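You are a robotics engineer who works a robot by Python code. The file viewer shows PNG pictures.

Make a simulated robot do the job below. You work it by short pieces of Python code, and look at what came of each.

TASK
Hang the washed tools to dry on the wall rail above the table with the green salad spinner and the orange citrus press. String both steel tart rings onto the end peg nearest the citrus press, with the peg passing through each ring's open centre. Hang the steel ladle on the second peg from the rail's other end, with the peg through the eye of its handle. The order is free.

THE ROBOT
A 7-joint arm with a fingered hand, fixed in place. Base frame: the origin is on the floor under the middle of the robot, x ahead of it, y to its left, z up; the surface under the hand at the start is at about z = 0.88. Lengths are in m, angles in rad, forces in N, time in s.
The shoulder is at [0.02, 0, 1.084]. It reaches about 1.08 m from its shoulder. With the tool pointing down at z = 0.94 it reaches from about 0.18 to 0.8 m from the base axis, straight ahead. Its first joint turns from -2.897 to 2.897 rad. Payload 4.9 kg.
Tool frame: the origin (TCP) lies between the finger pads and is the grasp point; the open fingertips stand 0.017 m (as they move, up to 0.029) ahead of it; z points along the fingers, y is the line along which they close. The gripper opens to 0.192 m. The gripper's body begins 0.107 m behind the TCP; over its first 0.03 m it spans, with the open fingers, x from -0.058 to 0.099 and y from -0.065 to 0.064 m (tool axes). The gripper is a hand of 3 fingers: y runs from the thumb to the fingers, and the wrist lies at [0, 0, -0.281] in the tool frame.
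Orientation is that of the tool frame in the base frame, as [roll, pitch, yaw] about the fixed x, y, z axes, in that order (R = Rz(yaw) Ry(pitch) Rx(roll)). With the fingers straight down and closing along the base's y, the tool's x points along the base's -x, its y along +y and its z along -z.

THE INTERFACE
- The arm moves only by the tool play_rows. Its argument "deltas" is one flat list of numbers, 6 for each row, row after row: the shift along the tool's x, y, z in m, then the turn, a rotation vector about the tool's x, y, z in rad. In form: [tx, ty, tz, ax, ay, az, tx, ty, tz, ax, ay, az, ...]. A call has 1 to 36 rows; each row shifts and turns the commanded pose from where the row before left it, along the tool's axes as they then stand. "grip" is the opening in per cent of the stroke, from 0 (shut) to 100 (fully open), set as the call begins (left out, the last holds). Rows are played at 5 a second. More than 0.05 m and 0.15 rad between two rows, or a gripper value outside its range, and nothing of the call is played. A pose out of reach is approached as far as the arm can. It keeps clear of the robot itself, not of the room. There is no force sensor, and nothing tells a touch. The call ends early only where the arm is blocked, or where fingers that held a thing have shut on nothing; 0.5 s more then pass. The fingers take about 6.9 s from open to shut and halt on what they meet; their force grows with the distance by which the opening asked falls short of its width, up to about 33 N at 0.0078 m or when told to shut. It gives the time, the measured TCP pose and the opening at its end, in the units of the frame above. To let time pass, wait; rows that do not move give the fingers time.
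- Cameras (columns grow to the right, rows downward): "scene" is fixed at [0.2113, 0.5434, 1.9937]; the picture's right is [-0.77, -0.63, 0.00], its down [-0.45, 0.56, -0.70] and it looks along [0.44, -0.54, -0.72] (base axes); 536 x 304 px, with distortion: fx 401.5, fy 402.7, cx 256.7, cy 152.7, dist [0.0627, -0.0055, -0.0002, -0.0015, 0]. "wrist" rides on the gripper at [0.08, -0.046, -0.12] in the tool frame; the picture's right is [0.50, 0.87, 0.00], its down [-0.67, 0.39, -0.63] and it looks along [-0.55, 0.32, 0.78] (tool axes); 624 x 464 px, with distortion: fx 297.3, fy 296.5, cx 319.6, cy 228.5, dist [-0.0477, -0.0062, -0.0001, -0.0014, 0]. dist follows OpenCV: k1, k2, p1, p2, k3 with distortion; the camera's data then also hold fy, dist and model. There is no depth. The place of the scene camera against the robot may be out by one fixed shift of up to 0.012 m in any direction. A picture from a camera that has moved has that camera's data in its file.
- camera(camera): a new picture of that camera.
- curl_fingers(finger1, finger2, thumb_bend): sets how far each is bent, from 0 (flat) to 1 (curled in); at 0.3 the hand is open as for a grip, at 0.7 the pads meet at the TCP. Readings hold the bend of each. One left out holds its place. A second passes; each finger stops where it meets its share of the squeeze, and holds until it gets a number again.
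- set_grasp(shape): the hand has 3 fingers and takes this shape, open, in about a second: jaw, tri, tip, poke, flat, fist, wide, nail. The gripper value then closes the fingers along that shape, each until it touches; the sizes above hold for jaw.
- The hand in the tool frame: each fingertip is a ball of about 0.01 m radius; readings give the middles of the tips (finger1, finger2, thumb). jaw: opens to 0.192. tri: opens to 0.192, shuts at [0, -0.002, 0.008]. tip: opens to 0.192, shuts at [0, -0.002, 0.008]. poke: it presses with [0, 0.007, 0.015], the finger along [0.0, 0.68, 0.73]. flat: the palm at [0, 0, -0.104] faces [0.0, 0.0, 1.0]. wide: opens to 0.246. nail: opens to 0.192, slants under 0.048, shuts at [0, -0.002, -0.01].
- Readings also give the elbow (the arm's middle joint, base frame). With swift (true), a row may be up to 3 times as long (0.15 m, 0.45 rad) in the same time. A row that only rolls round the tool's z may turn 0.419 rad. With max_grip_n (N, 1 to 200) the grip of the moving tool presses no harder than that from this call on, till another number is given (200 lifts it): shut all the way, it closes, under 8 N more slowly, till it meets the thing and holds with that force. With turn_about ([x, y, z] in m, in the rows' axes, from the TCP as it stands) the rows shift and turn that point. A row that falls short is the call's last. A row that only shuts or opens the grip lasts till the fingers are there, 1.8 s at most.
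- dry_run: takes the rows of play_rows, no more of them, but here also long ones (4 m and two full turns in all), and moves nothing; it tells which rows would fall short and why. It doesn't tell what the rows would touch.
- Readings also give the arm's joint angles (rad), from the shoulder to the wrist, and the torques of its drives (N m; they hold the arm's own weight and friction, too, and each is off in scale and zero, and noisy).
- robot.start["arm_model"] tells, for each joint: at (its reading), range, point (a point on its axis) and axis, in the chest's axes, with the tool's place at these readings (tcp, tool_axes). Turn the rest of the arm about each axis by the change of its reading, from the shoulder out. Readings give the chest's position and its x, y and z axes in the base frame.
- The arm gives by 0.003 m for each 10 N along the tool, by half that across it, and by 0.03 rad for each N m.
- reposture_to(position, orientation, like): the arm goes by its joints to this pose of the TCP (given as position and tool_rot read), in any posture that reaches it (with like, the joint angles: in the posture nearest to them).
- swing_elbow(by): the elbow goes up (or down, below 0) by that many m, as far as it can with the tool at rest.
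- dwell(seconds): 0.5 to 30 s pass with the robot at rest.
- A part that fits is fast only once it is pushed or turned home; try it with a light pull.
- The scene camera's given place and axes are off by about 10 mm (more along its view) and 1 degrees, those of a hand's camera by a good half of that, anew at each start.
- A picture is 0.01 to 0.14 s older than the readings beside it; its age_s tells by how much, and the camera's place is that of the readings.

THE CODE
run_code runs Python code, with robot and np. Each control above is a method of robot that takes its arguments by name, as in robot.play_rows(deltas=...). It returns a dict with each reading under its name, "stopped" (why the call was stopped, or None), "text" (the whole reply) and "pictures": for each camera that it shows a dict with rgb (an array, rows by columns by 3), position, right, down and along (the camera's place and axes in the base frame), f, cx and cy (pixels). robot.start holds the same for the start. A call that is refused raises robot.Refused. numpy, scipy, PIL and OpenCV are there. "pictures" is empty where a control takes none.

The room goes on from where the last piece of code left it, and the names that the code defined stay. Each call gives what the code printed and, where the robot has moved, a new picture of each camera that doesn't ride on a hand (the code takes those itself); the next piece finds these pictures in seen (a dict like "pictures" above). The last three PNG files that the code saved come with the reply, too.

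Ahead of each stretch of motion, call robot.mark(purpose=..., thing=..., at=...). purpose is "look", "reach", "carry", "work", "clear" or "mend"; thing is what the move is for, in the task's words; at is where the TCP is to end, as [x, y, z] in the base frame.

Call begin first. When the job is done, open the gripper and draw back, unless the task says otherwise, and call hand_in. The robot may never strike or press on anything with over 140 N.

Request:
begin()

```text
The code runs in /workdir/runs/start0.
time: 0.0
position: [0.4629, 0.0382, 1.332]
tool_rot: [3.141, -0.001, 3.141]
opening: 0.1916
shape: jaw
bend: [0.3, 0.3, 0.3]
fingertips: [[0.0912, 0.0537, 0.0082], [-0.0909, 0.0532, 0.0092], [0.0001, -0.1061, 0.0073]]
joint angles: [-0.239, 0.079, -0.103, 1.279, 0.0, 1.887, -1.332]
joint torques: [-0.18, -14.18, -15.12, -14.45, -1.28, -0.08, -0.16]
elbow: [0.0681, 0.0108, 1.4444]
chest position: [-0.0009, 0.0005, 1.0829]
chest axes: [[1.0, 0.0, 0.0], [0.0, 1.0, 0.0], [0.0, 0.0, 1.0]]
at 0 s; pictures: scene
```

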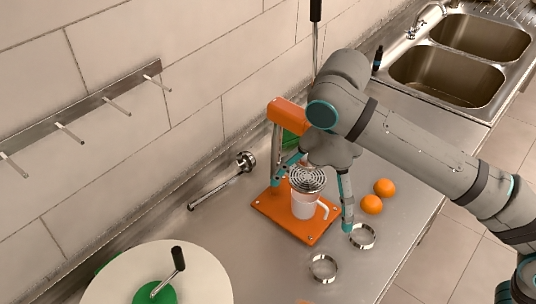

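```python
from PIL import Image
import cv2
print(robot.start.keys())
print(robot.start['arm_model'])
s=robot.camera(camera='scene'); w=robot.camera(camera='wrist')
print(s['text']); print(w['text'])
S0=s['pictures']['scene']; W0=w['pictures']['wrist']
for P in (S0,W0): print({k:v for k,v in P.items() if k!='rgb'})
def save(P,name,sc=2,box=None):
    im=Image.fromarray(P['rgb'] if isinstance(P,dict) else P)
    if box: im=im.crop(box)
    im=im.resize((int(im.width*sc),int(im.height*sc)),Image.BICUBIC); im.save(name)
save(S0,'s0.png',3); save(W0,'w0.png',2)
```

```text
dict_keys(['stopped', 'text', 'time', 'position', 'tool_rot', 'opening', 'shape', 'bend', 'fingertips', 'joint angles', 'joint torques', 'elbow', 'chest position', 'chest axes', 'pictures', 'arm_model'])
{'at': [-0.23946, 0.07871, -0.10245, 1.2788, -0.00017, 1.88635, -1.33169], 'range': [[-2.86234, 2.86234], [-1.46608, 2.05949], [-0.45379, 1.65806], [0.03491, 2.56563], [-2.86234, 2.86234], [-2.00713, 2.00713], [-3.00197, 3.00197]], 'point': [[0.02, 0.0, -0.1732], [0.02, 0.0, 0.0002], [0.0338, 0.0033, 0.1805], [0.0681, 0.0117, 0.3623], [0.1806, 0.0392, 0.4418], [0.4614, 0.0374, 0.5307], [0.4614, 0.0374, 0.4607]], 'axis': [[0.0, 0.0, -1.0], [-0.2371, 0.9715, 0.0], [-0.2371, 0.9715, 0.0], [-0.2371, 0.9715, 0.0], [0.9235, 0.2254, 0.3104], [-0.2371, 0.9715, -0.0001], [0.0, -0.0001, -1.0]], 'slides': [False, False, False, False, False, False, False], 'tcp': [0.4614, 0.0374, 0.2496], 'tool_axes': [[-1.0, -0.0002, 0.0], [-0.0002, 1.0, -0.0001], [0.0, -0.0001, -1.0]]}
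taken
taken
{'position': array([0.2113, 0.5434, 1.9937]), 'right': array([-0.7748, -0.6322,  0.    ]), 'down': array([-0.4538,  0.5561, -0.6963]), 'along': array([ 0.4402, -0.5395, -0.7178]), 'f': 401.5, 'cx': 256.7, 'cy': 152.7, 'fy': 402.7, 'dist': array([ 0.0627, -0.0055, -0.0002, -0.0015,  0.    ]), 'model': 'radial', 'age_s': 0.048}
{'position': array([ 0.3803, -0.0081,  1.4524]), 'right': array([-5.012e-01,  8.654e-01,  2.000e-04]), 'down': array([0.6716, 0.3889, 0.6306]), 'along': array([ 0.5457,  0.3162, -0.7761]), 'f': 297.3, 'cx': 319.6, 'cy': 228.5, 'fy': 296.5, 'dist': array([-0.0477, -0.0062, -0.0001, -0.0014,  0.    ]), 'model': 'radial', 'age_s': 0.05}
at 0 s; pictures: s0.png, w0.png
```

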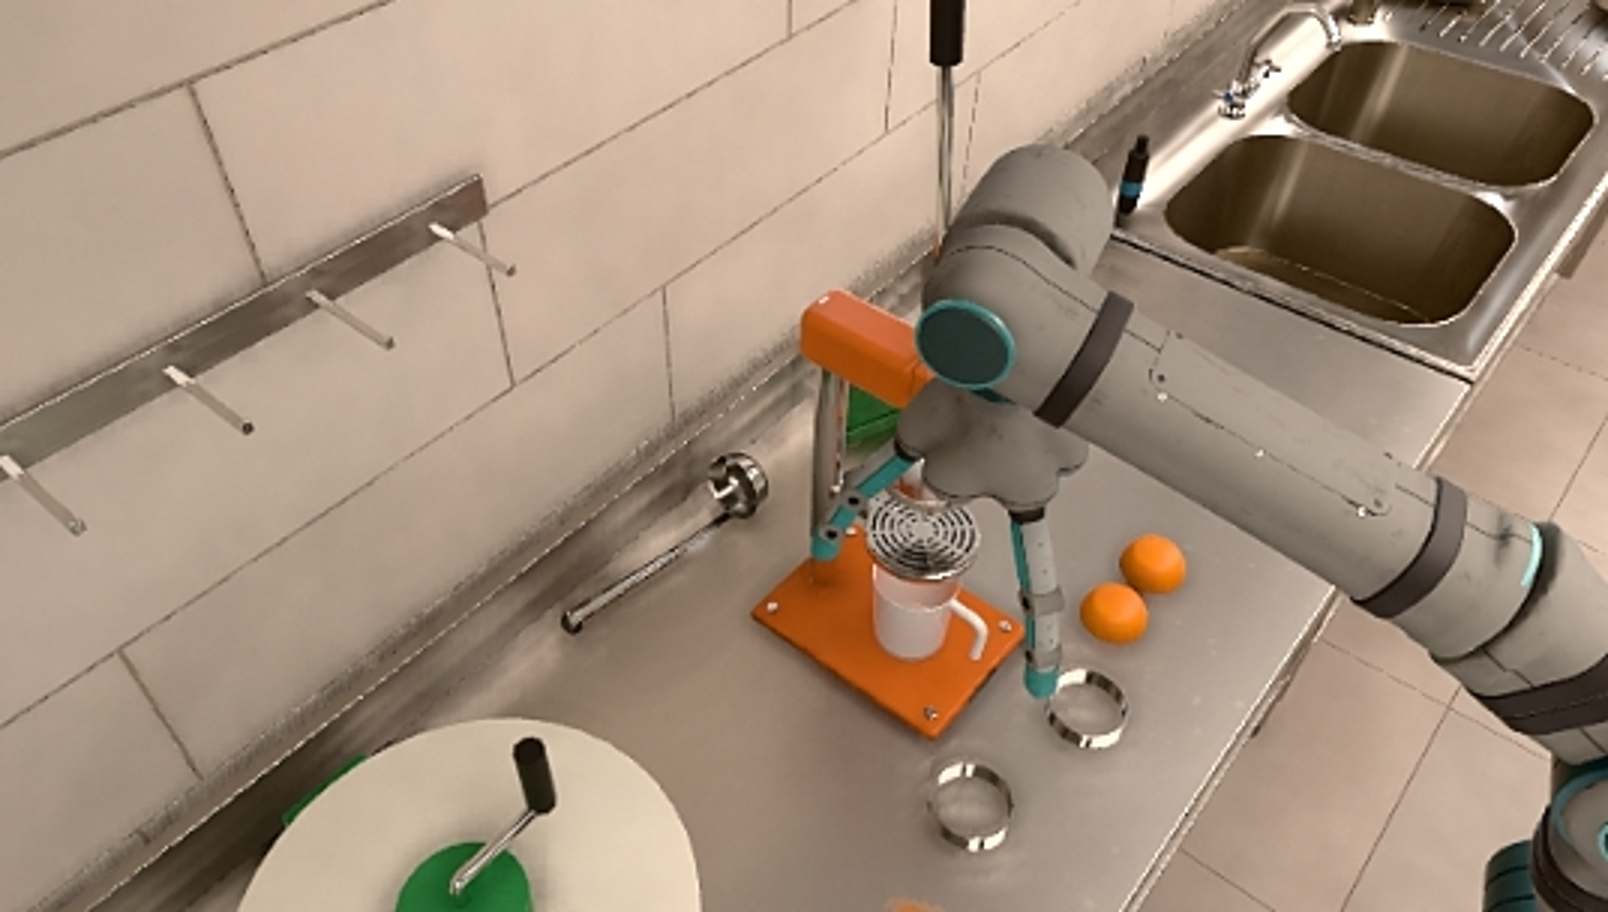

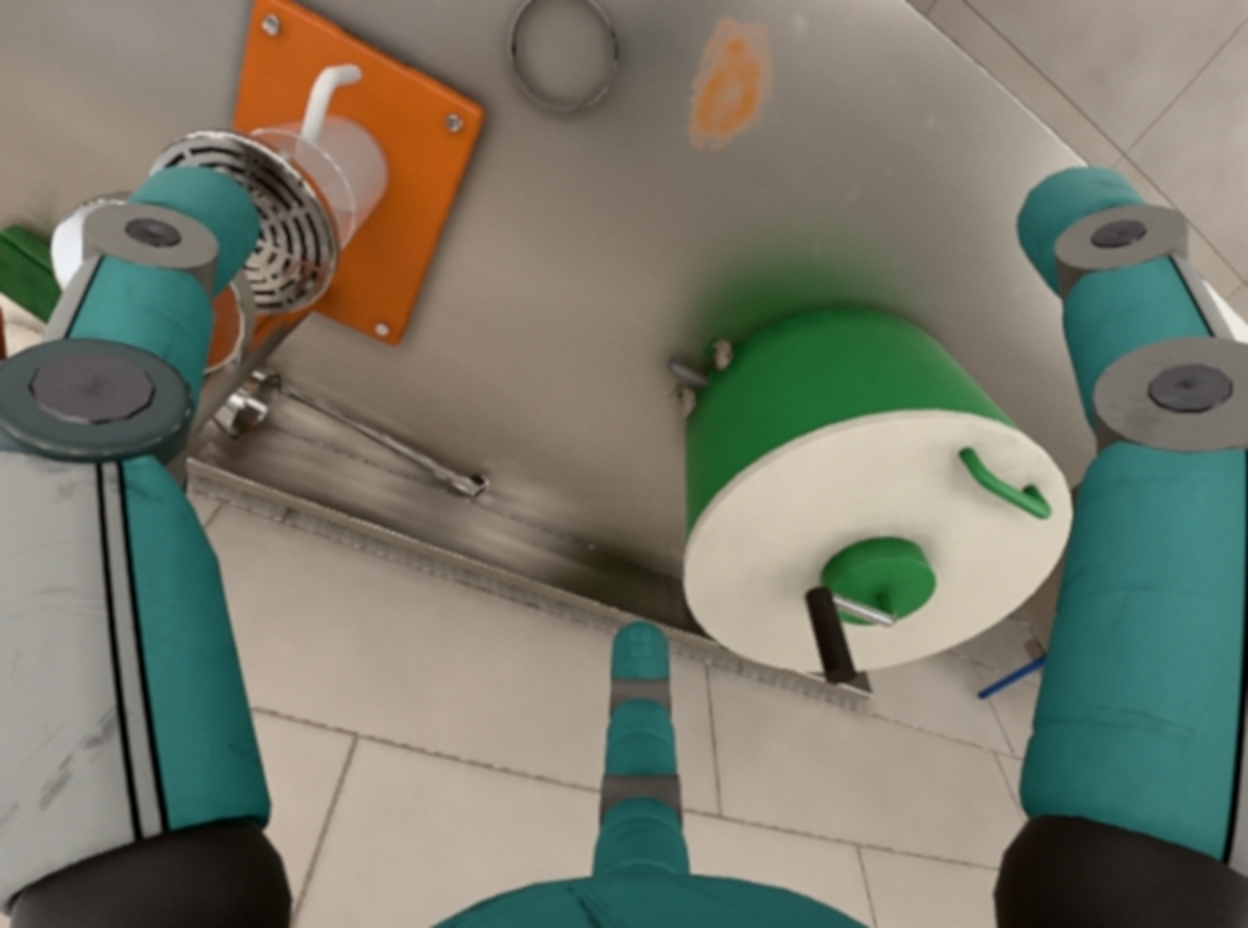

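```python
from scipy.spatial.transform import Rotation as Rot
np.set_printoptions(precision=4,suppress=True,linewidth=150)
def KD(P): return np.array([[P['f'],0,P['cx']],[0,P['fy'],P['cy']],[0,0,1.]]),np.array(P['dist'],float)
def CR(P): return np.stack([P['right'],P['down'],P['along']],1)
def ray(P,uv):
    K,D=KD(P); n=cv2.undistortPoints(np.array([[uv]],float),K,D)[0,0]
    d=CR(P)@np.array([n[0],n[1],1.]); return np.array(P['position'],float),d/np.linalg.norm(d)
def onz(P,uv,z):
    o,d=ray(P,uv); return o+d*(z-o[2])/d[2]
def onx(P,uv,x):
    o,d=ray(P,uv); return o+d*(x-o[0])/d[0]
def proj(P,X):
    X=np.atleast_2d(np.array(X,float)); K,D=KD(P)
    c=(X-P['position'])@CR(P)
    return cv2.projectPoints(c,np.zeros(3),np.zeros(3),K,D)[0][:,0]
def tri(*obs):
    A=np.zeros((3,3));b=np.zeros(3);rs=[ray(P,uv) for P,uv in obs]
    for o,d in rs:
        M=np.eye(3)-np.outer(d,d);A+=M;b+=M@o
    X=np.linalg.solve(A,b)
    return X,[round(float(np.linalg.norm(np.cross(X-o,d))),4) for o,d in rs]
def up(uv,sc,off=(0,0)): return ((uv[0]+.5)/sc-.5+off[0],(uv[1]+.5)/sc-.5+off[1])
pairs={'screwA':((931,713),(454,123)),'screwB':((1005,626),(271,24)),'screwC':((772,607),(381,329)),'eye':((571,622),(476,484)),'ring':((970,806),(564,48)),'crank_top':((529,745),(842,675)),'bowl':((738,485),(246,402))}
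for k,(a,b) in pairs.items(): print(k,*tri((S0,up(a,3)),(W0,up(b,2))))
for k,a in {'ring1':(970,806),'ring2':(1087,708),'eye':(571,622),'bowl':(738,485)}.items(): print(k,onz(S0,up(a,3),0.89))
for a in [(190,460),(870,690)]: print(onz(W0,up(a,2),0.88),onz(W0,up(a,2),0.98))
save(S0,'a.png',10,(170,135,270,225)); save(W0,'b.png',7,(90,170,260,270)); save(S0,'c.png',7,(0,45,190,190))
```

```text
screwA [ 0.5247 -0.0956  0.9067] [0.0078, 0.0078]
screwB [ 0.5286 -0.2509  0.892 ] [0.0088, 0.0088]
screwC [ 0.7313 -0.0915  0.9218] [0.0072, 0.0072]
eye [0.891  0.0614 0.9129] [0.0035, 0.0035]
ring [ 0.438  -0.0424  0.8846] [0.0049, 0.0049]
crank_top [0.6324 0.2996 1.2331] [0.0, 0.0]
bowl [ 0.8541 -0.1824  0.9612] [0.0068, 0.0068]
ring1 [ 0.4321 -0.0402  0.89  ]
ring2 [ 0.3975 -0.2141  0.89  ]
eye [0.9016 0.0535 0.89  ]
bowl [ 0.8918 -0.2251  0.89  ]
[ 1.0749 -0.2711  0.88  ] [ 0.9535 -0.2251  0.98  ]
[1.0524 0.8787 0.88  ] [0.935  0.7237 0.98  ]
at 0 s; pictures: a.png, b.png, c.png
```

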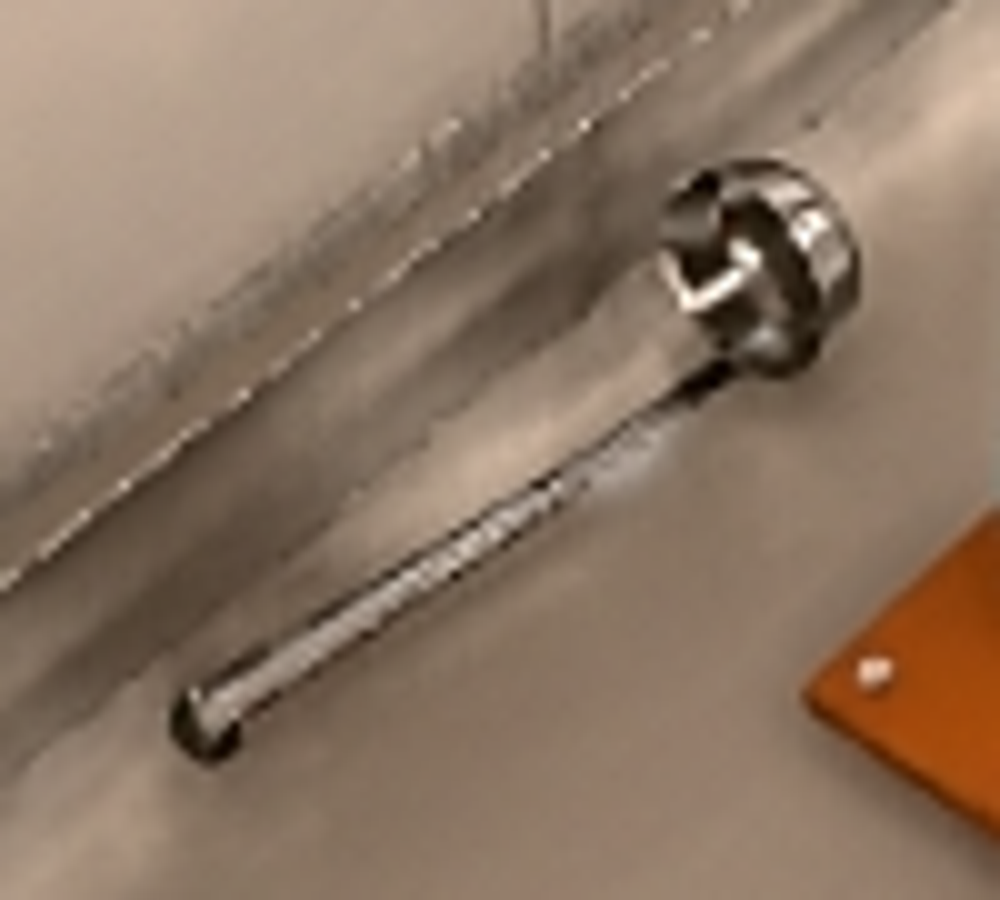

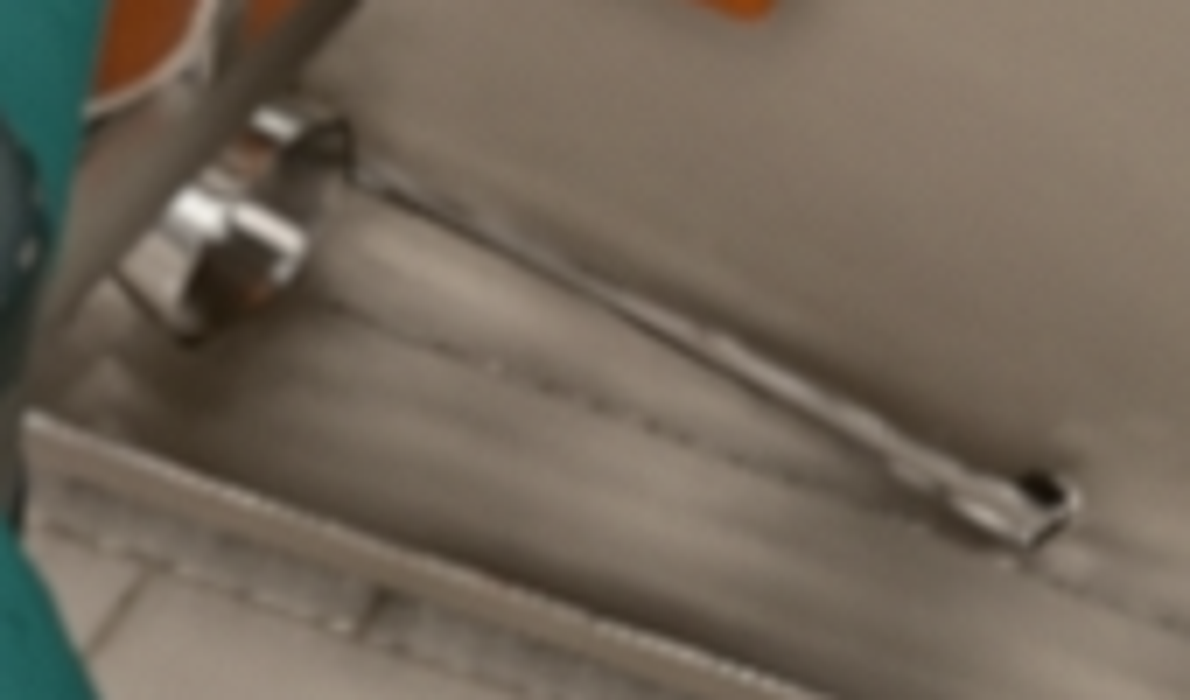

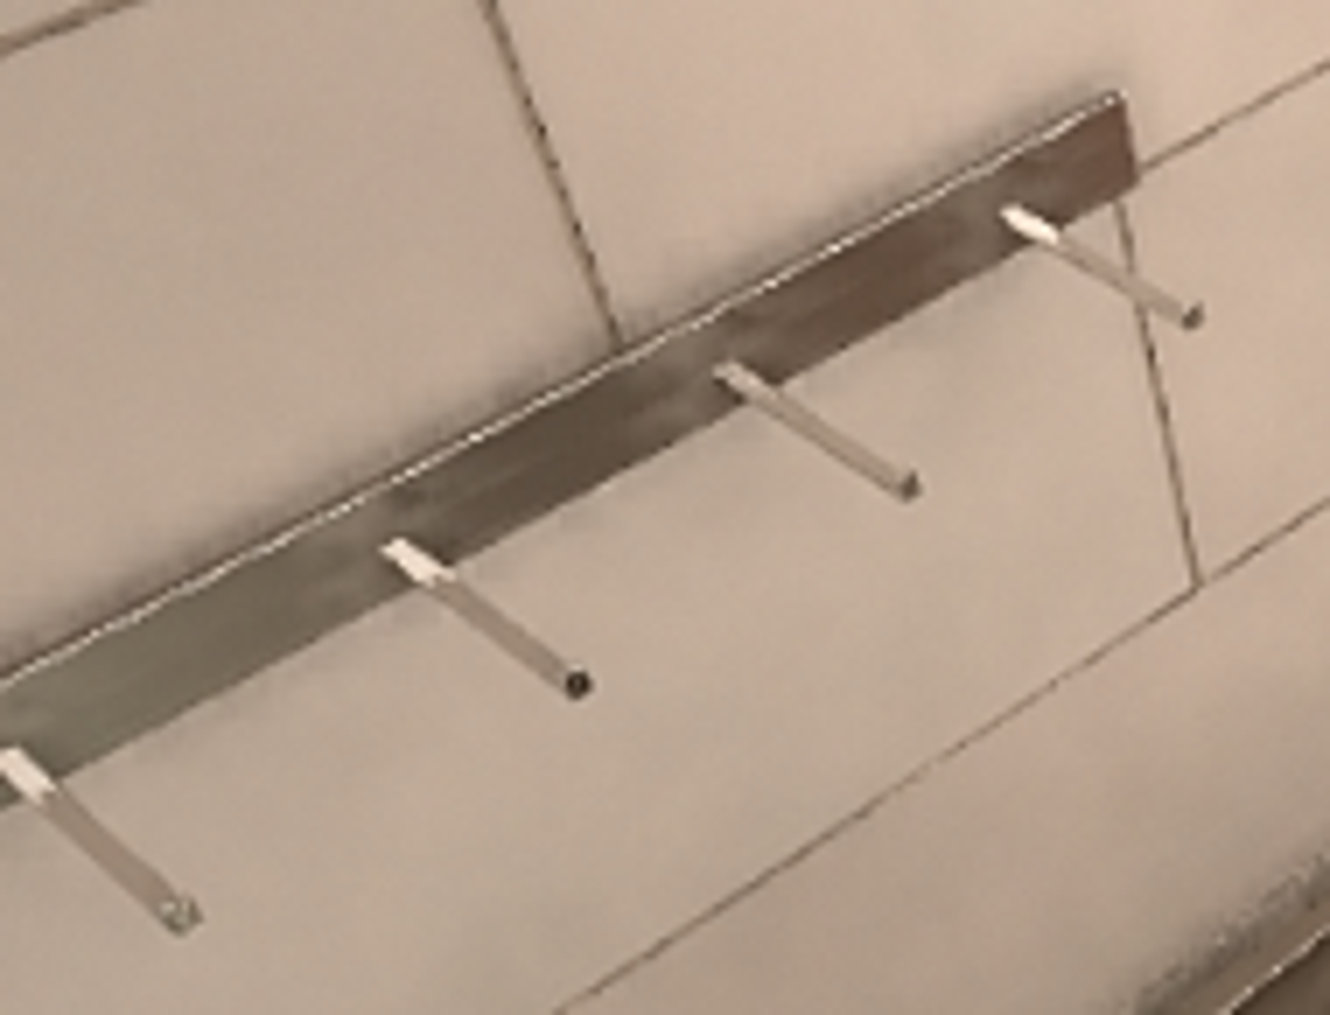

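```python
pegS=[(up(a,7,(0,45)),up(b,7,(0,45))) for a,b in [((1008,213),(1191,316)),((722,371),(908,486)),((390,546),(577,684)),((8,757),(181,914))]]
for xw in (0.96,0.98,1.0):
    print('wall',xw)
    for a,b in pegS:
        B=onx(S0,a,xw); o,d=ray(S0,b); T=o+d*(B[1]-o[1])/d[1]
        print(B,T,np.linalg.norm(T-B).round(4),np.degrees(np.arctan2(T[2]-B[2],B[0]-T[0])).round(1))
AM=robot.start['arm_model']; CH=np.array([0,0,1.0835])
def fk(q,allp=False):
    R=np.eye(3);t=np.zeros(3);pts=[]
    for i in range(7):
        p=np.array(AM['point'][i]);a=np.array(AM['axis'][i]);a/=np.linalg.norm(a)
        pts.append(R@p+t+CH)
        Ri=Rot.from_rotvec(a*(q[i]-AM['at'][i])).as_matrix()
        t=R@(p-Ri@p)+t;R=R@Ri
    P=R@np.array(AM['tcp'])+t+CH; Rt=R@np.array(AM['tool_axes']).T
    return (P,Rt,np.array(pts)) if allp else (P,Rt)
print(fk(robot.start['joint angles'],True))
save(S0,'a.png',10,(295,210,390,295)); save(W0,'b.png',10,(240,0,330,75))
```

```text
wall 0.96
[0.96   0.0708 1.4051] [0.8652 0.0708 1.4057] 0.0948 0.4
[0.96   0.1902 1.4067] [0.864  0.1902 1.4091] 0.096 1.5
[0.96   0.3083 1.4104] [0.8649 0.3083 1.4104] 0.0951 0.0
[0.96   0.4243 1.4105] [0.8756 0.4243 1.4044] 0.0846 -4.1
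wall 0.98
[0.98   0.0582 1.3893] [0.8827 0.0582 1.3899] 0.0973 0.4
[0.98   0.1808 1.391 ] [0.8815 0.1808 1.3935] 0.0986 1.5
[0.98   0.302  1.3948] [0.8823 0.302  1.3949] 0.0977 0.0
[0.98   0.4211 1.3949] [0.8934 0.4211 1.3887] 0.0869 -4.1
wall 1.0
[1.     0.0455 1.3736] [0.9002 0.0455 1.3742] 0.0998 0.4
[1.     0.1714 1.3753] [0.8989 0.1714 1.3779] 0.1011 1.5
[1.     0.2957 1.3792] [0.8998 0.2957 1.3793] 0.1002 0.0
[1.     0.4179 1.3793] [0.9111 0.4179 1.3729] 0.0891 -4.1
(array([0.4612, 0.0372, 1.3331]), array([[-1.    , -0.0001, -0.0006],
       [-0.0001,  1.    , -0.0001],
       [ 0.0006, -0.0001, -1.    ]]), array([[0.02  , 0.    , 0.9103],
       [0.02  , 0.    , 1.0837],
       [0.0339, 0.0033, 1.264 ],
       [0.0681, 0.0117, 1.4458],
       [0.1806, 0.0391, 1.5253],
       [0.4614, 0.0372, 1.6142],
       [0.4614, 0.0372, 1.5442]]))
at 0 s; pictures: a.png, b.png
```

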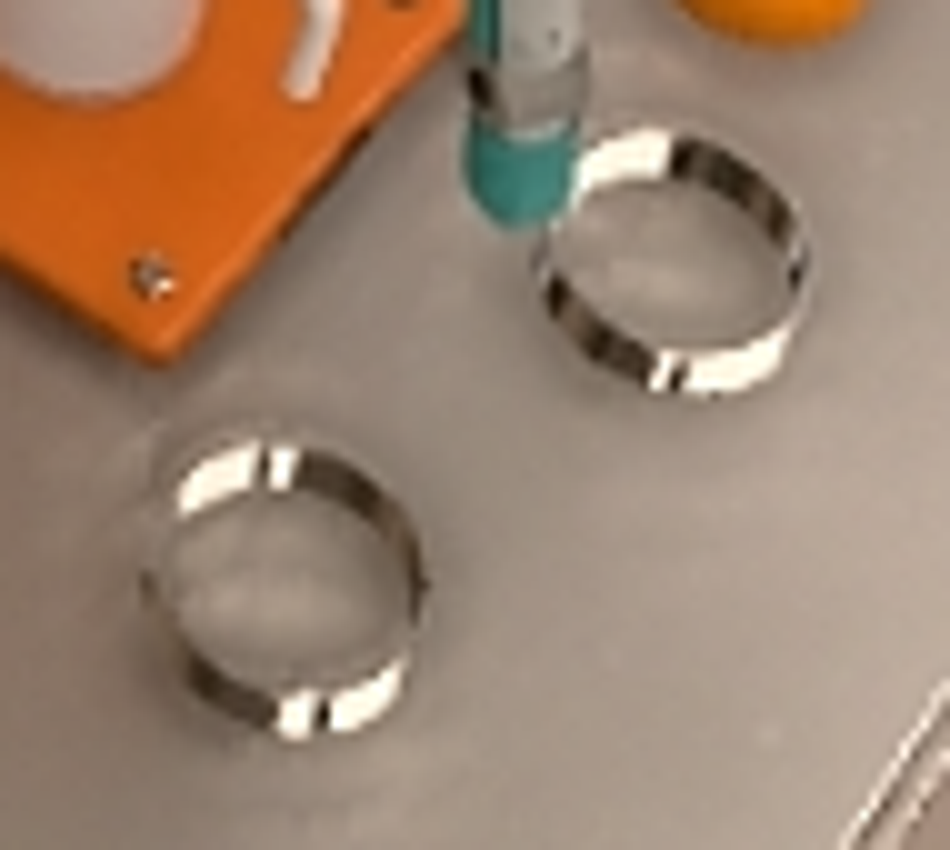

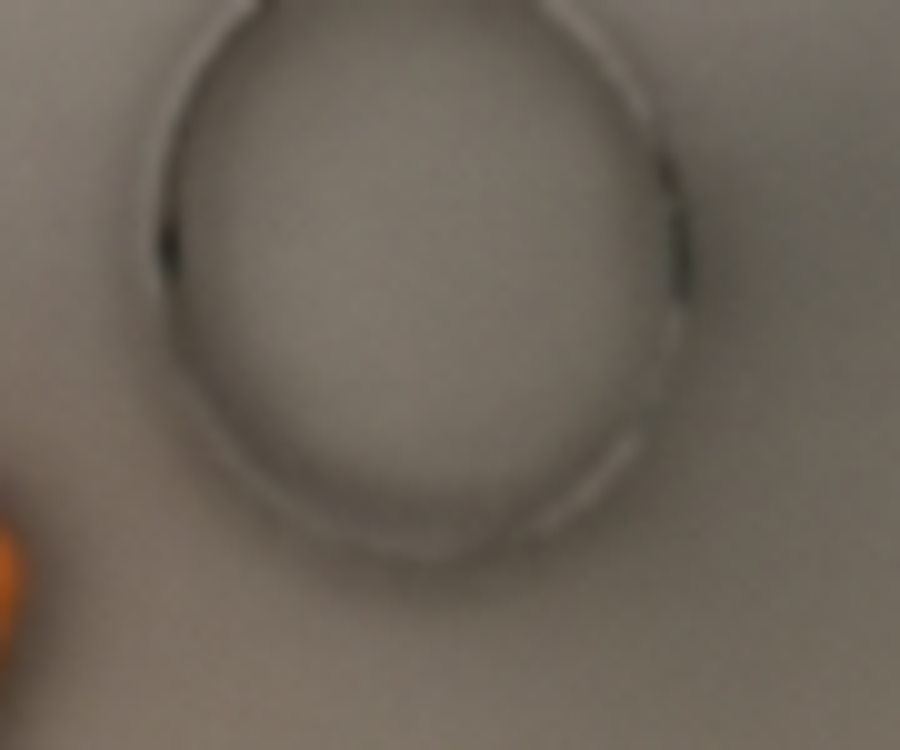

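```python
from scipy.spatial.transform import Slerp, RotationSpline
from scipy.interpolate import CubicSpline, PchipInterpolator
from scipy.optimize import least_squares
def RR(r): return Rot.from_euler('xyz',r['tool_rot']).as_matrix()
CMD={'p':np.array(robot.start['position'],float),'R':RR(robot.start)}
LAST=robot.start
def path(wps,v=0.04,w=0.12,ramp=3,p0=None,R0=None):
    P=[CMD['p'] if p0 is None else p0]+[np.array(a,float) for a,b in wps]
    Rs=[CMD['R'] if R0 is None else R0]
    for a,b in wps: Rs.append(Rs[-1] if b is None else b)
    Rs=Rot.from_matrix(np.array(Rs)); P=np.array(P)
    seg=[max(np.linalg.norm(P[i+1]-P[i])/v,(Rs[i].inv()*Rs[i+1]).magnitude()/w,1e-3) for i in range(len(P)-1)]
    s=np.r_[0,np.cumsum(seg)]
    fp=PchipInterpolator(s,P); rv=(Rs[0].inv()*Rs).as_rotvec(); fr=PchipInterpolator(s,rv)
    ss=np.linspace(0,s[-1],600); pp=fp(ss); rr=Rs[0]*Rot.from_rotvec(fr(ss))
    c=np.r_[0,np.cumsum(np.maximum(np.linalg.norm(np.diff(pp,axis=0),axis=1)/v,(rr[:-1].inv()*rr[1:]).magnitude()/w)+1e-9)]
    n=1
    while True:
        sp=np.minimum(1,np.minimum(np.arange(1,n+1),np.arange(n,0,-1))/ramp)
        if sp.sum()>=c[-1]: break
        n+=1
    u=np.interp(np.cumsum(sp)/sp.sum()*c[-1],c,ss)
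    return fp(u),(Rs[0]*Rot.from_rotvec(fr(u))).as_matrix()
def rows(pp,rr,p0=None,R0=None):
    p=CMD['p'] if p0 is None else p0; R=CMD['R'] if R0 is None else R0; out=[]
    for a,b in zip(pp,rr):
        out+=list(R.T@(a-p))+list(Rot.from_matrix(R.T@b).as_rotvec()); p,R=a,b
    return [float(x) for x in out]
def show(r):
    print('t',r['time'],'pos',r['position'],'rot',r['tool_rot'],'open',r['opening'],'stopped',r['stopped'])
    print(' q',r['joint angles'],'tq',r['joint torques']); print(' tips',r['fingertips'],'bend',r['bend'])
    print(' err',np.array(r['position'])-CMD['p'],Rot.from_matrix(RR(r)@CMD['R'].T).as_rotvec())
def go(wps,v=0.04,w=0.12,ramp=3,**kw):
    global LAST
    pp,rr=path(wps,v,w,ramp); assert len(pp)<=36,len(pp)
    r=robot.play_rows(deltas=rows(pp,rr),**kw); LAST=r
    CMD['p'],CMD['R']=pp[-1].copy(),rr[-1].copy(); print(len(pp),'rows'); show(r)
    if r['stopped']: print(r['text'])
    return r
def dry(wps,v=0.04,w=0.12,ramp=3):
    pp,rr=path(wps,v,w,ramp); r=robot.dry_run(deltas=rows(pp,rr)); print(len(pp),r['text']); return r
PICS={'W0':dict(W0,tp=np.array(robot.start['position']),tR=RR(robot.start),tips=robot.start['fingertips'])}
def wpic(name,n=4):
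    ps=[robot.camera(camera='wrist')['pictures']['wrist'] for i in range(n)]
    P=dict(ps[-1]); P['rgb']=np.mean([p['rgb'].astype(float) for p in ps],0).round().astype(np.uint8)
    P.update(tp=np.array(LAST['position']),tR=RR(LAST),tips=LAST['fingertips'],cp=CMD['p'].copy(),cR=CMD['R'].copy(),q=LAST['joint angles']); PICS[name]=P; return P
def spic(name,n=4):
    ps=[robot.camera(camera='scene')['pictures']['scene'] for i in range(n)]
    P=dict(ps[-1]); P['rgb']=np.mean([p['rgb'].astype(float) for p in ps],0).round().astype(np.uint8)
    P.update(tp=np.array(LAST['position']),tR=RR(LAST),tips=LAST['fingertips']); PICS[name]=P; return P
RD=np.diag([-1.,1,-1])
pts=np.array([onz(W0,up(a,10,(240,0)),0.902) for a in [(240,8),(165,130),(152,220),(255,490),(425,553),(590,490),(690,260),(640,115),(555,5)]])
def circ(pts):
    A=np.c_[2*pts[:,:2],np.ones(len(pts))]; s=np.linalg.lstsq(A,(pts[:,:2]**2).sum(1),rcond=None)[0]; return s[:2],np.sqrt(s[2]+s[0]**2+s[1]**2)
c1,r1=circ(pts); print(c1,r1)
tgt=[c1[0]-0.002,c1[1]-0.001,0.97]
robot.mark(purpose='reach',thing='first steel tart ring',at=[tgt[0],tgt[1],0.905])
r=go([(tgt,RD)],grip=64)
W1=wpic('W1'); S1=spic('S1'); save(W1,'w.png',2); save(S1,'s.png',3)
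```

```text
[ 0.4442 -0.0399] 0.04142035745204684
12 rows
t 2.9 pos [0.4413, -0.0425, 0.9702] rot [3.141, -0.003, 3.141] open 0.1224 stopped None
 q [-0.061, -0.14, 0.272, 1.984, 0.0, 1.025, -1.51] tq [-0.29, -13.34, -16.87, -14.32, -1.21, -0.17, -0.13]
 tips [[0.0609, 0.0352, 0.0077], [-0.0609, 0.0344, 0.0074], [-0.0002, -0.0713, 0.0083]] bend [0.45, 0.45, 0.45]
 err [-0.0009 -0.0016  0.0002] [ 0.0006  0.003  -0.0006]
at 3 s; pictures: scene, w.png, s.png
```

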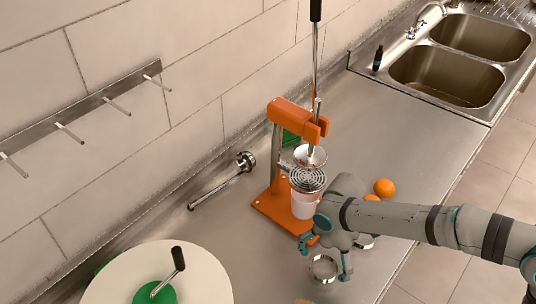

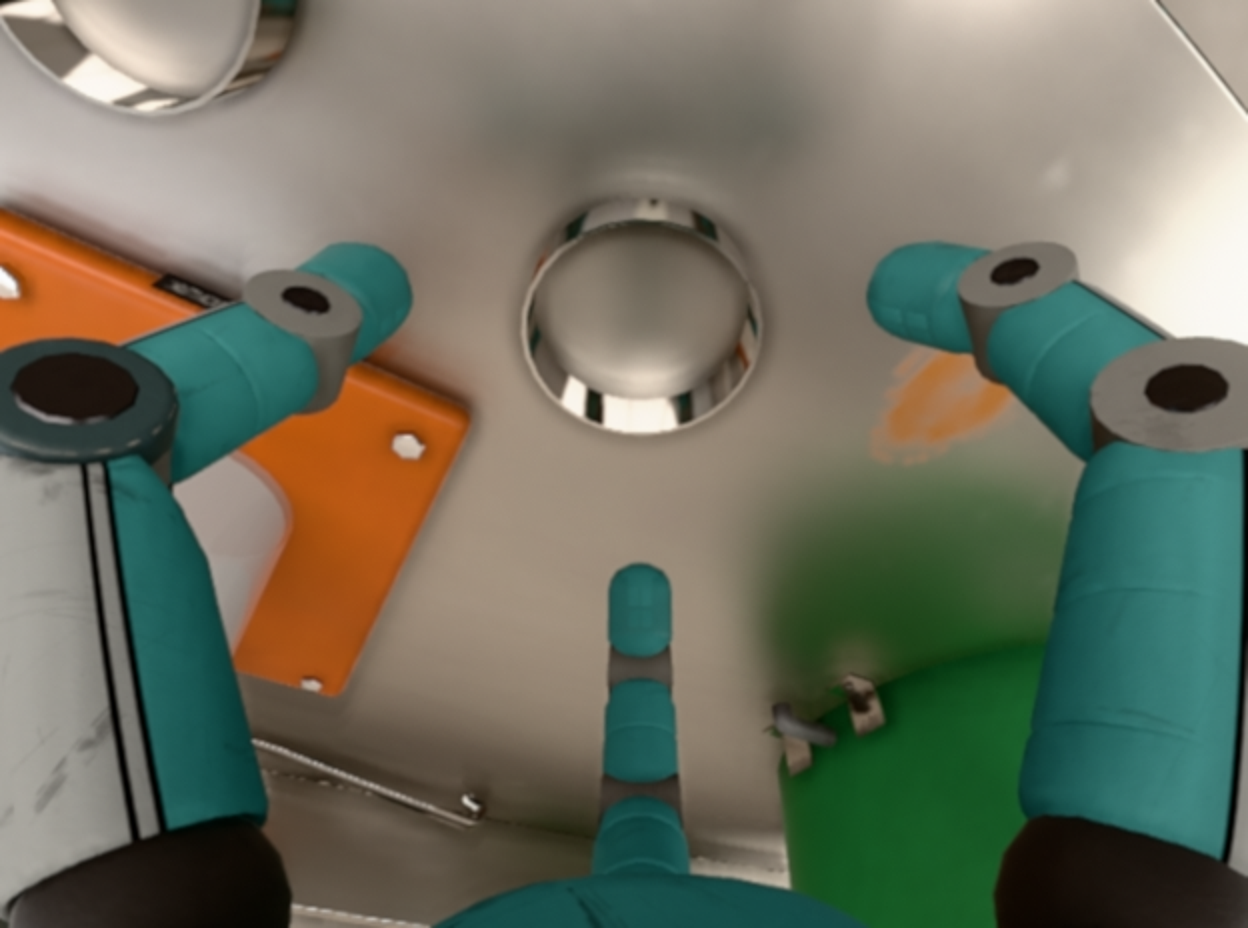

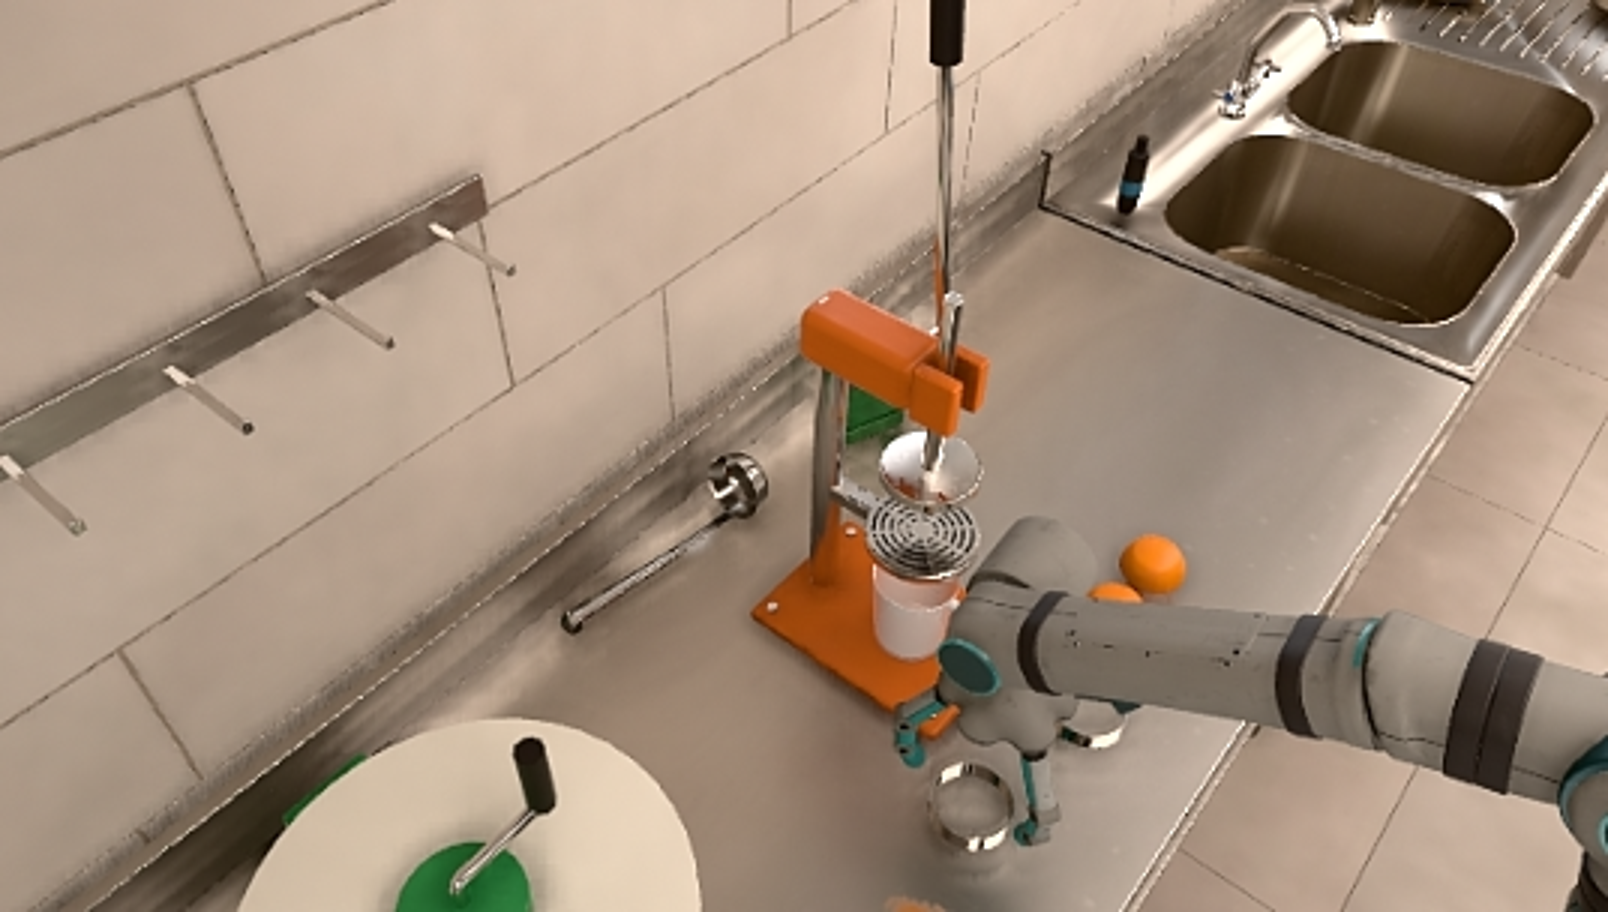

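```python
def crop(P,box,sc,marks=None,lines=None,grid=0,gam=1.0):
    rgb=P['rgb'] if gam==1 else (255*(P['rgb']/255.)**gam).astype(np.uint8)
    im=Image.fromarray(rgb).crop(box); im=np.array(im.resize((im.width*sc,im.height*sc),Image.BICUBIC))
    f=lambda uv:(int(round(((uv[0]-box[0]+.5)*sc-.5))),int(round(((uv[1]-box[1]+.5)*sc-.5))))
    if marks is not None:
        for uv in proj(P,marks): cv2.drawMarker(im,f(uv),(255,0,0),cv2.MARKER_CROSS,9,1)
    for L in (lines or []):
        cv2.polylines(im,[np.array([f(uv) for uv in proj(P,L)])],False,(255,0,255),1)
    return im
def tipsW(P): return P['tp']+np.array(P['tips'])@P['tR'].T
def circle3(c,n,r,k=48):
    n=np.array(n,float)/np.linalg.norm(n); a=np.cross(n,[0.3,0.5,0.81]);a/=np.linalg.norm(a);b=np.cross(n,a);t=np.linspace(0,2*np.pi,k)
    return np.array(c)+r*(np.outer(np.cos(t),a)+np.outer(np.sin(t),b))
def balls(P): return [circle3(t,t-P['position'],0.01) for t in tipsW(P)]
top=[(524,325),(545,389),(590,421),(642,432),(700,418),(742,381),(761,322),(735,257),(690,229),(640,221),(590,230),(545,264)]
for z in (0.895,0.9,0.905,0.91):
    print(z,circ(np.array([onz(W1,up(a,2),z) for a in top])),circ(np.array([onz(W0,up(a,10,(240,0)),z) for a in [(240,8),(165,130),(152,220),(255,490),(425,553),(590,490),(690,260),(640,115),(555,5)]])))
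bot=[(600,392),(642,398),(690,389),(735,350),(642,198),(595,208),(690,208),(560,370)]
for z in (0.875,0.88,0.885): print(z,circ(np.array([onz(W1,up(a,2),z) for a in bot])))
for k,(a,b) in {'A':((454,123),(407,446)),'C':((381,329),(311,685)),'corner':((484,111),(470,410)),'eye':((479,480),(471,804)),'spot':((799,23),(1055,176))}.items(): print(k,*tri((W0,up(a,2)),(W1,up(b,2))))
Image.fromarray(crop(W1,(120,70,540,360),3,tipsW(W1),balls(W1))).save('a.png')
Image.fromarray(crop(S1,(280,210,380,300),10,tipsW(S1),balls(S1))).save('b.png')
Image.fromarray(crop(W1,(115,350,265,430),9)).save('c.png')
```

```text
0.895 (array([ 0.4484, -0.0359]), np.float64(0.042770838042010026)) (array([ 0.4451, -0.0403]), np.float64(0.04194714252138784))
0.9 (array([ 0.4461, -0.0372]), np.float64(0.04167583450790559)) (array([ 0.4445, -0.04  ]), np.float64(0.04157086747185865))
0.905 (array([ 0.4439, -0.0386]), np.float64(0.04058083097380632)) (array([ 0.4439, -0.0397]), np.float64(0.04119459242233081))
0.91 (array([ 0.4416, -0.0399]), np.float64(0.0394858274397083)) (array([ 0.4433, -0.0394]), np.float64(0.040818317372801505))
0.875 (array([ 0.447 , -0.0373]), np.float64(0.04205487084888267))
0.88 (array([ 0.445 , -0.0385]), np.float64(0.04107821337445223))
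0.885 (array([ 0.443 , -0.0397]), np.float64(0.04010155590002546))
A [ 0.5339 -0.0962  0.9022] [0.0004, 0.0004]
C [ 0.7546 -0.0971  0.8989] [0.0014, 0.0014]
corner [ 0.5171 -0.0796  0.8859] [0.0007, 0.0007]
eye [0.9122 0.0633 0.8872] [0.0013, 0.0013]
spot [0.3198 0.1333 0.7733] [0.0045, 0.0045]
at 3 s; pictures: a.png, b.png, c.png
```

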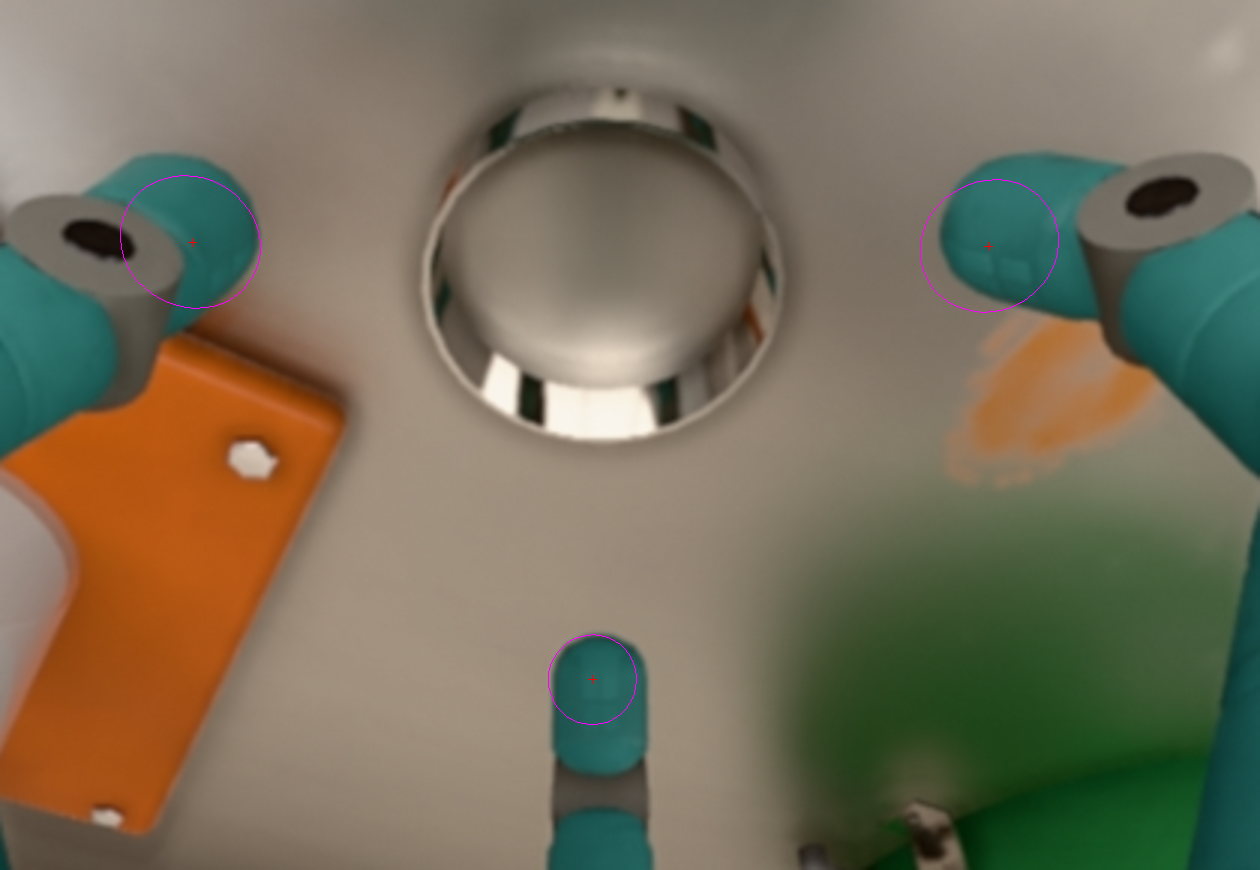

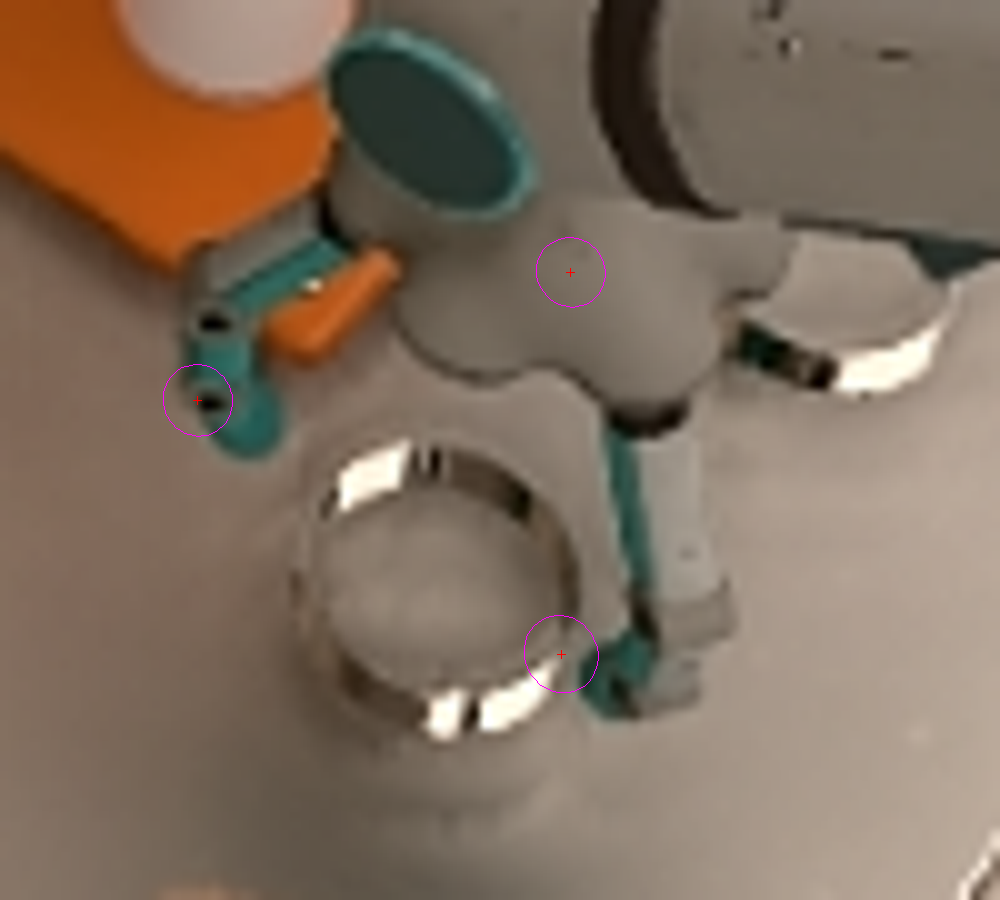

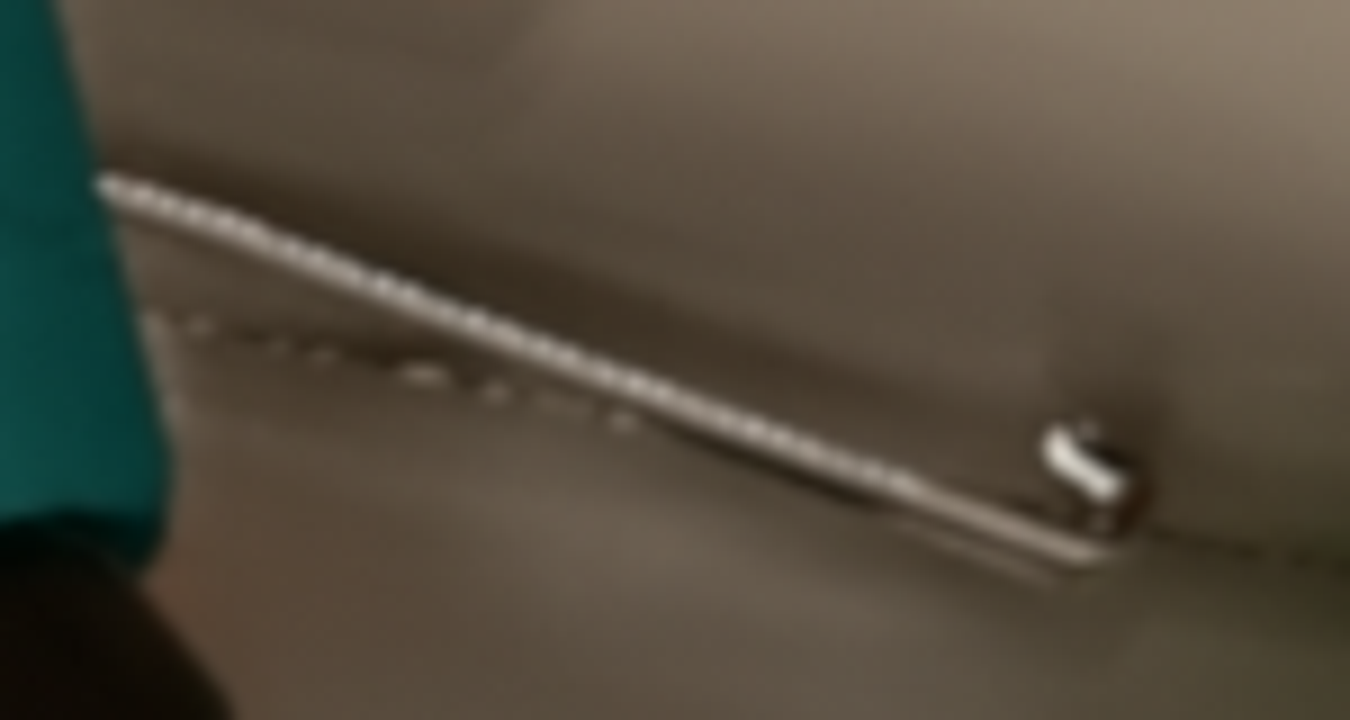

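```python
robot.mark(purpose='reach',thing='first steel tart ring',at=[0.443,-0.039,0.902])
r=go([([0.4435,-0.039,0.902],RD)],v=0.025,ramp=2,grip=55)
r=robot.play_rows(deltas=[0]*6,grip=30,max_grip_n=12); LAST=r; show(r)
W2=wpic('W2'); S2=spic('S2'); save(W2,'w.png',2); Image.fromarray(crop(S2,(280,210,380,300),10,tipsW(S2),balls(S2))).save('b.png')
```

```text
4 rows
t 4.3 pos [0.4414, -0.0401, 0.9023] rot [3.141, -0.001, 3.141] open 0.105 stopped None
 q [-0.068, -0.077, 0.347, 2.009, 0.0, 0.864, -1.503] tq [-0.47, -14.11, -17.16, -13.19, -1.05, -0.02, -0.1]
 tips [[0.0549, 0.0304, 0.0074], [-0.0542, 0.0311, 0.0068], [0.0003, -0.0634, 0.0076]] bend [0.48, 0.48, 0.48]
 err [-0.0021 -0.0011  0.0003] [ 0.0006  0.001  -0.0006]
t 5.6 pos [0.4414, -0.04, 0.9024] rot [3.141, -0.001, 3.141] open 0.08 stopped None
 q [-0.068, -0.077, 0.346, 2.009, 0.0, 0.864, -1.503] tq [-0.17, -13.77, -17.06, -13.49, -1.06, -0.09, -0.15]
 tips [[0.0269, 0.0159, 0.0031], [-0.044, 0.033, 0.0062], [-0.0002, -0.0519, 0.0059]] bend [0.62, 0.51, 0.52]
 err [-0.0021 -0.001   0.0004] [ 0.0006  0.001  -0.0006]
at 6 s; pictures: scene, w.png, b.png
```

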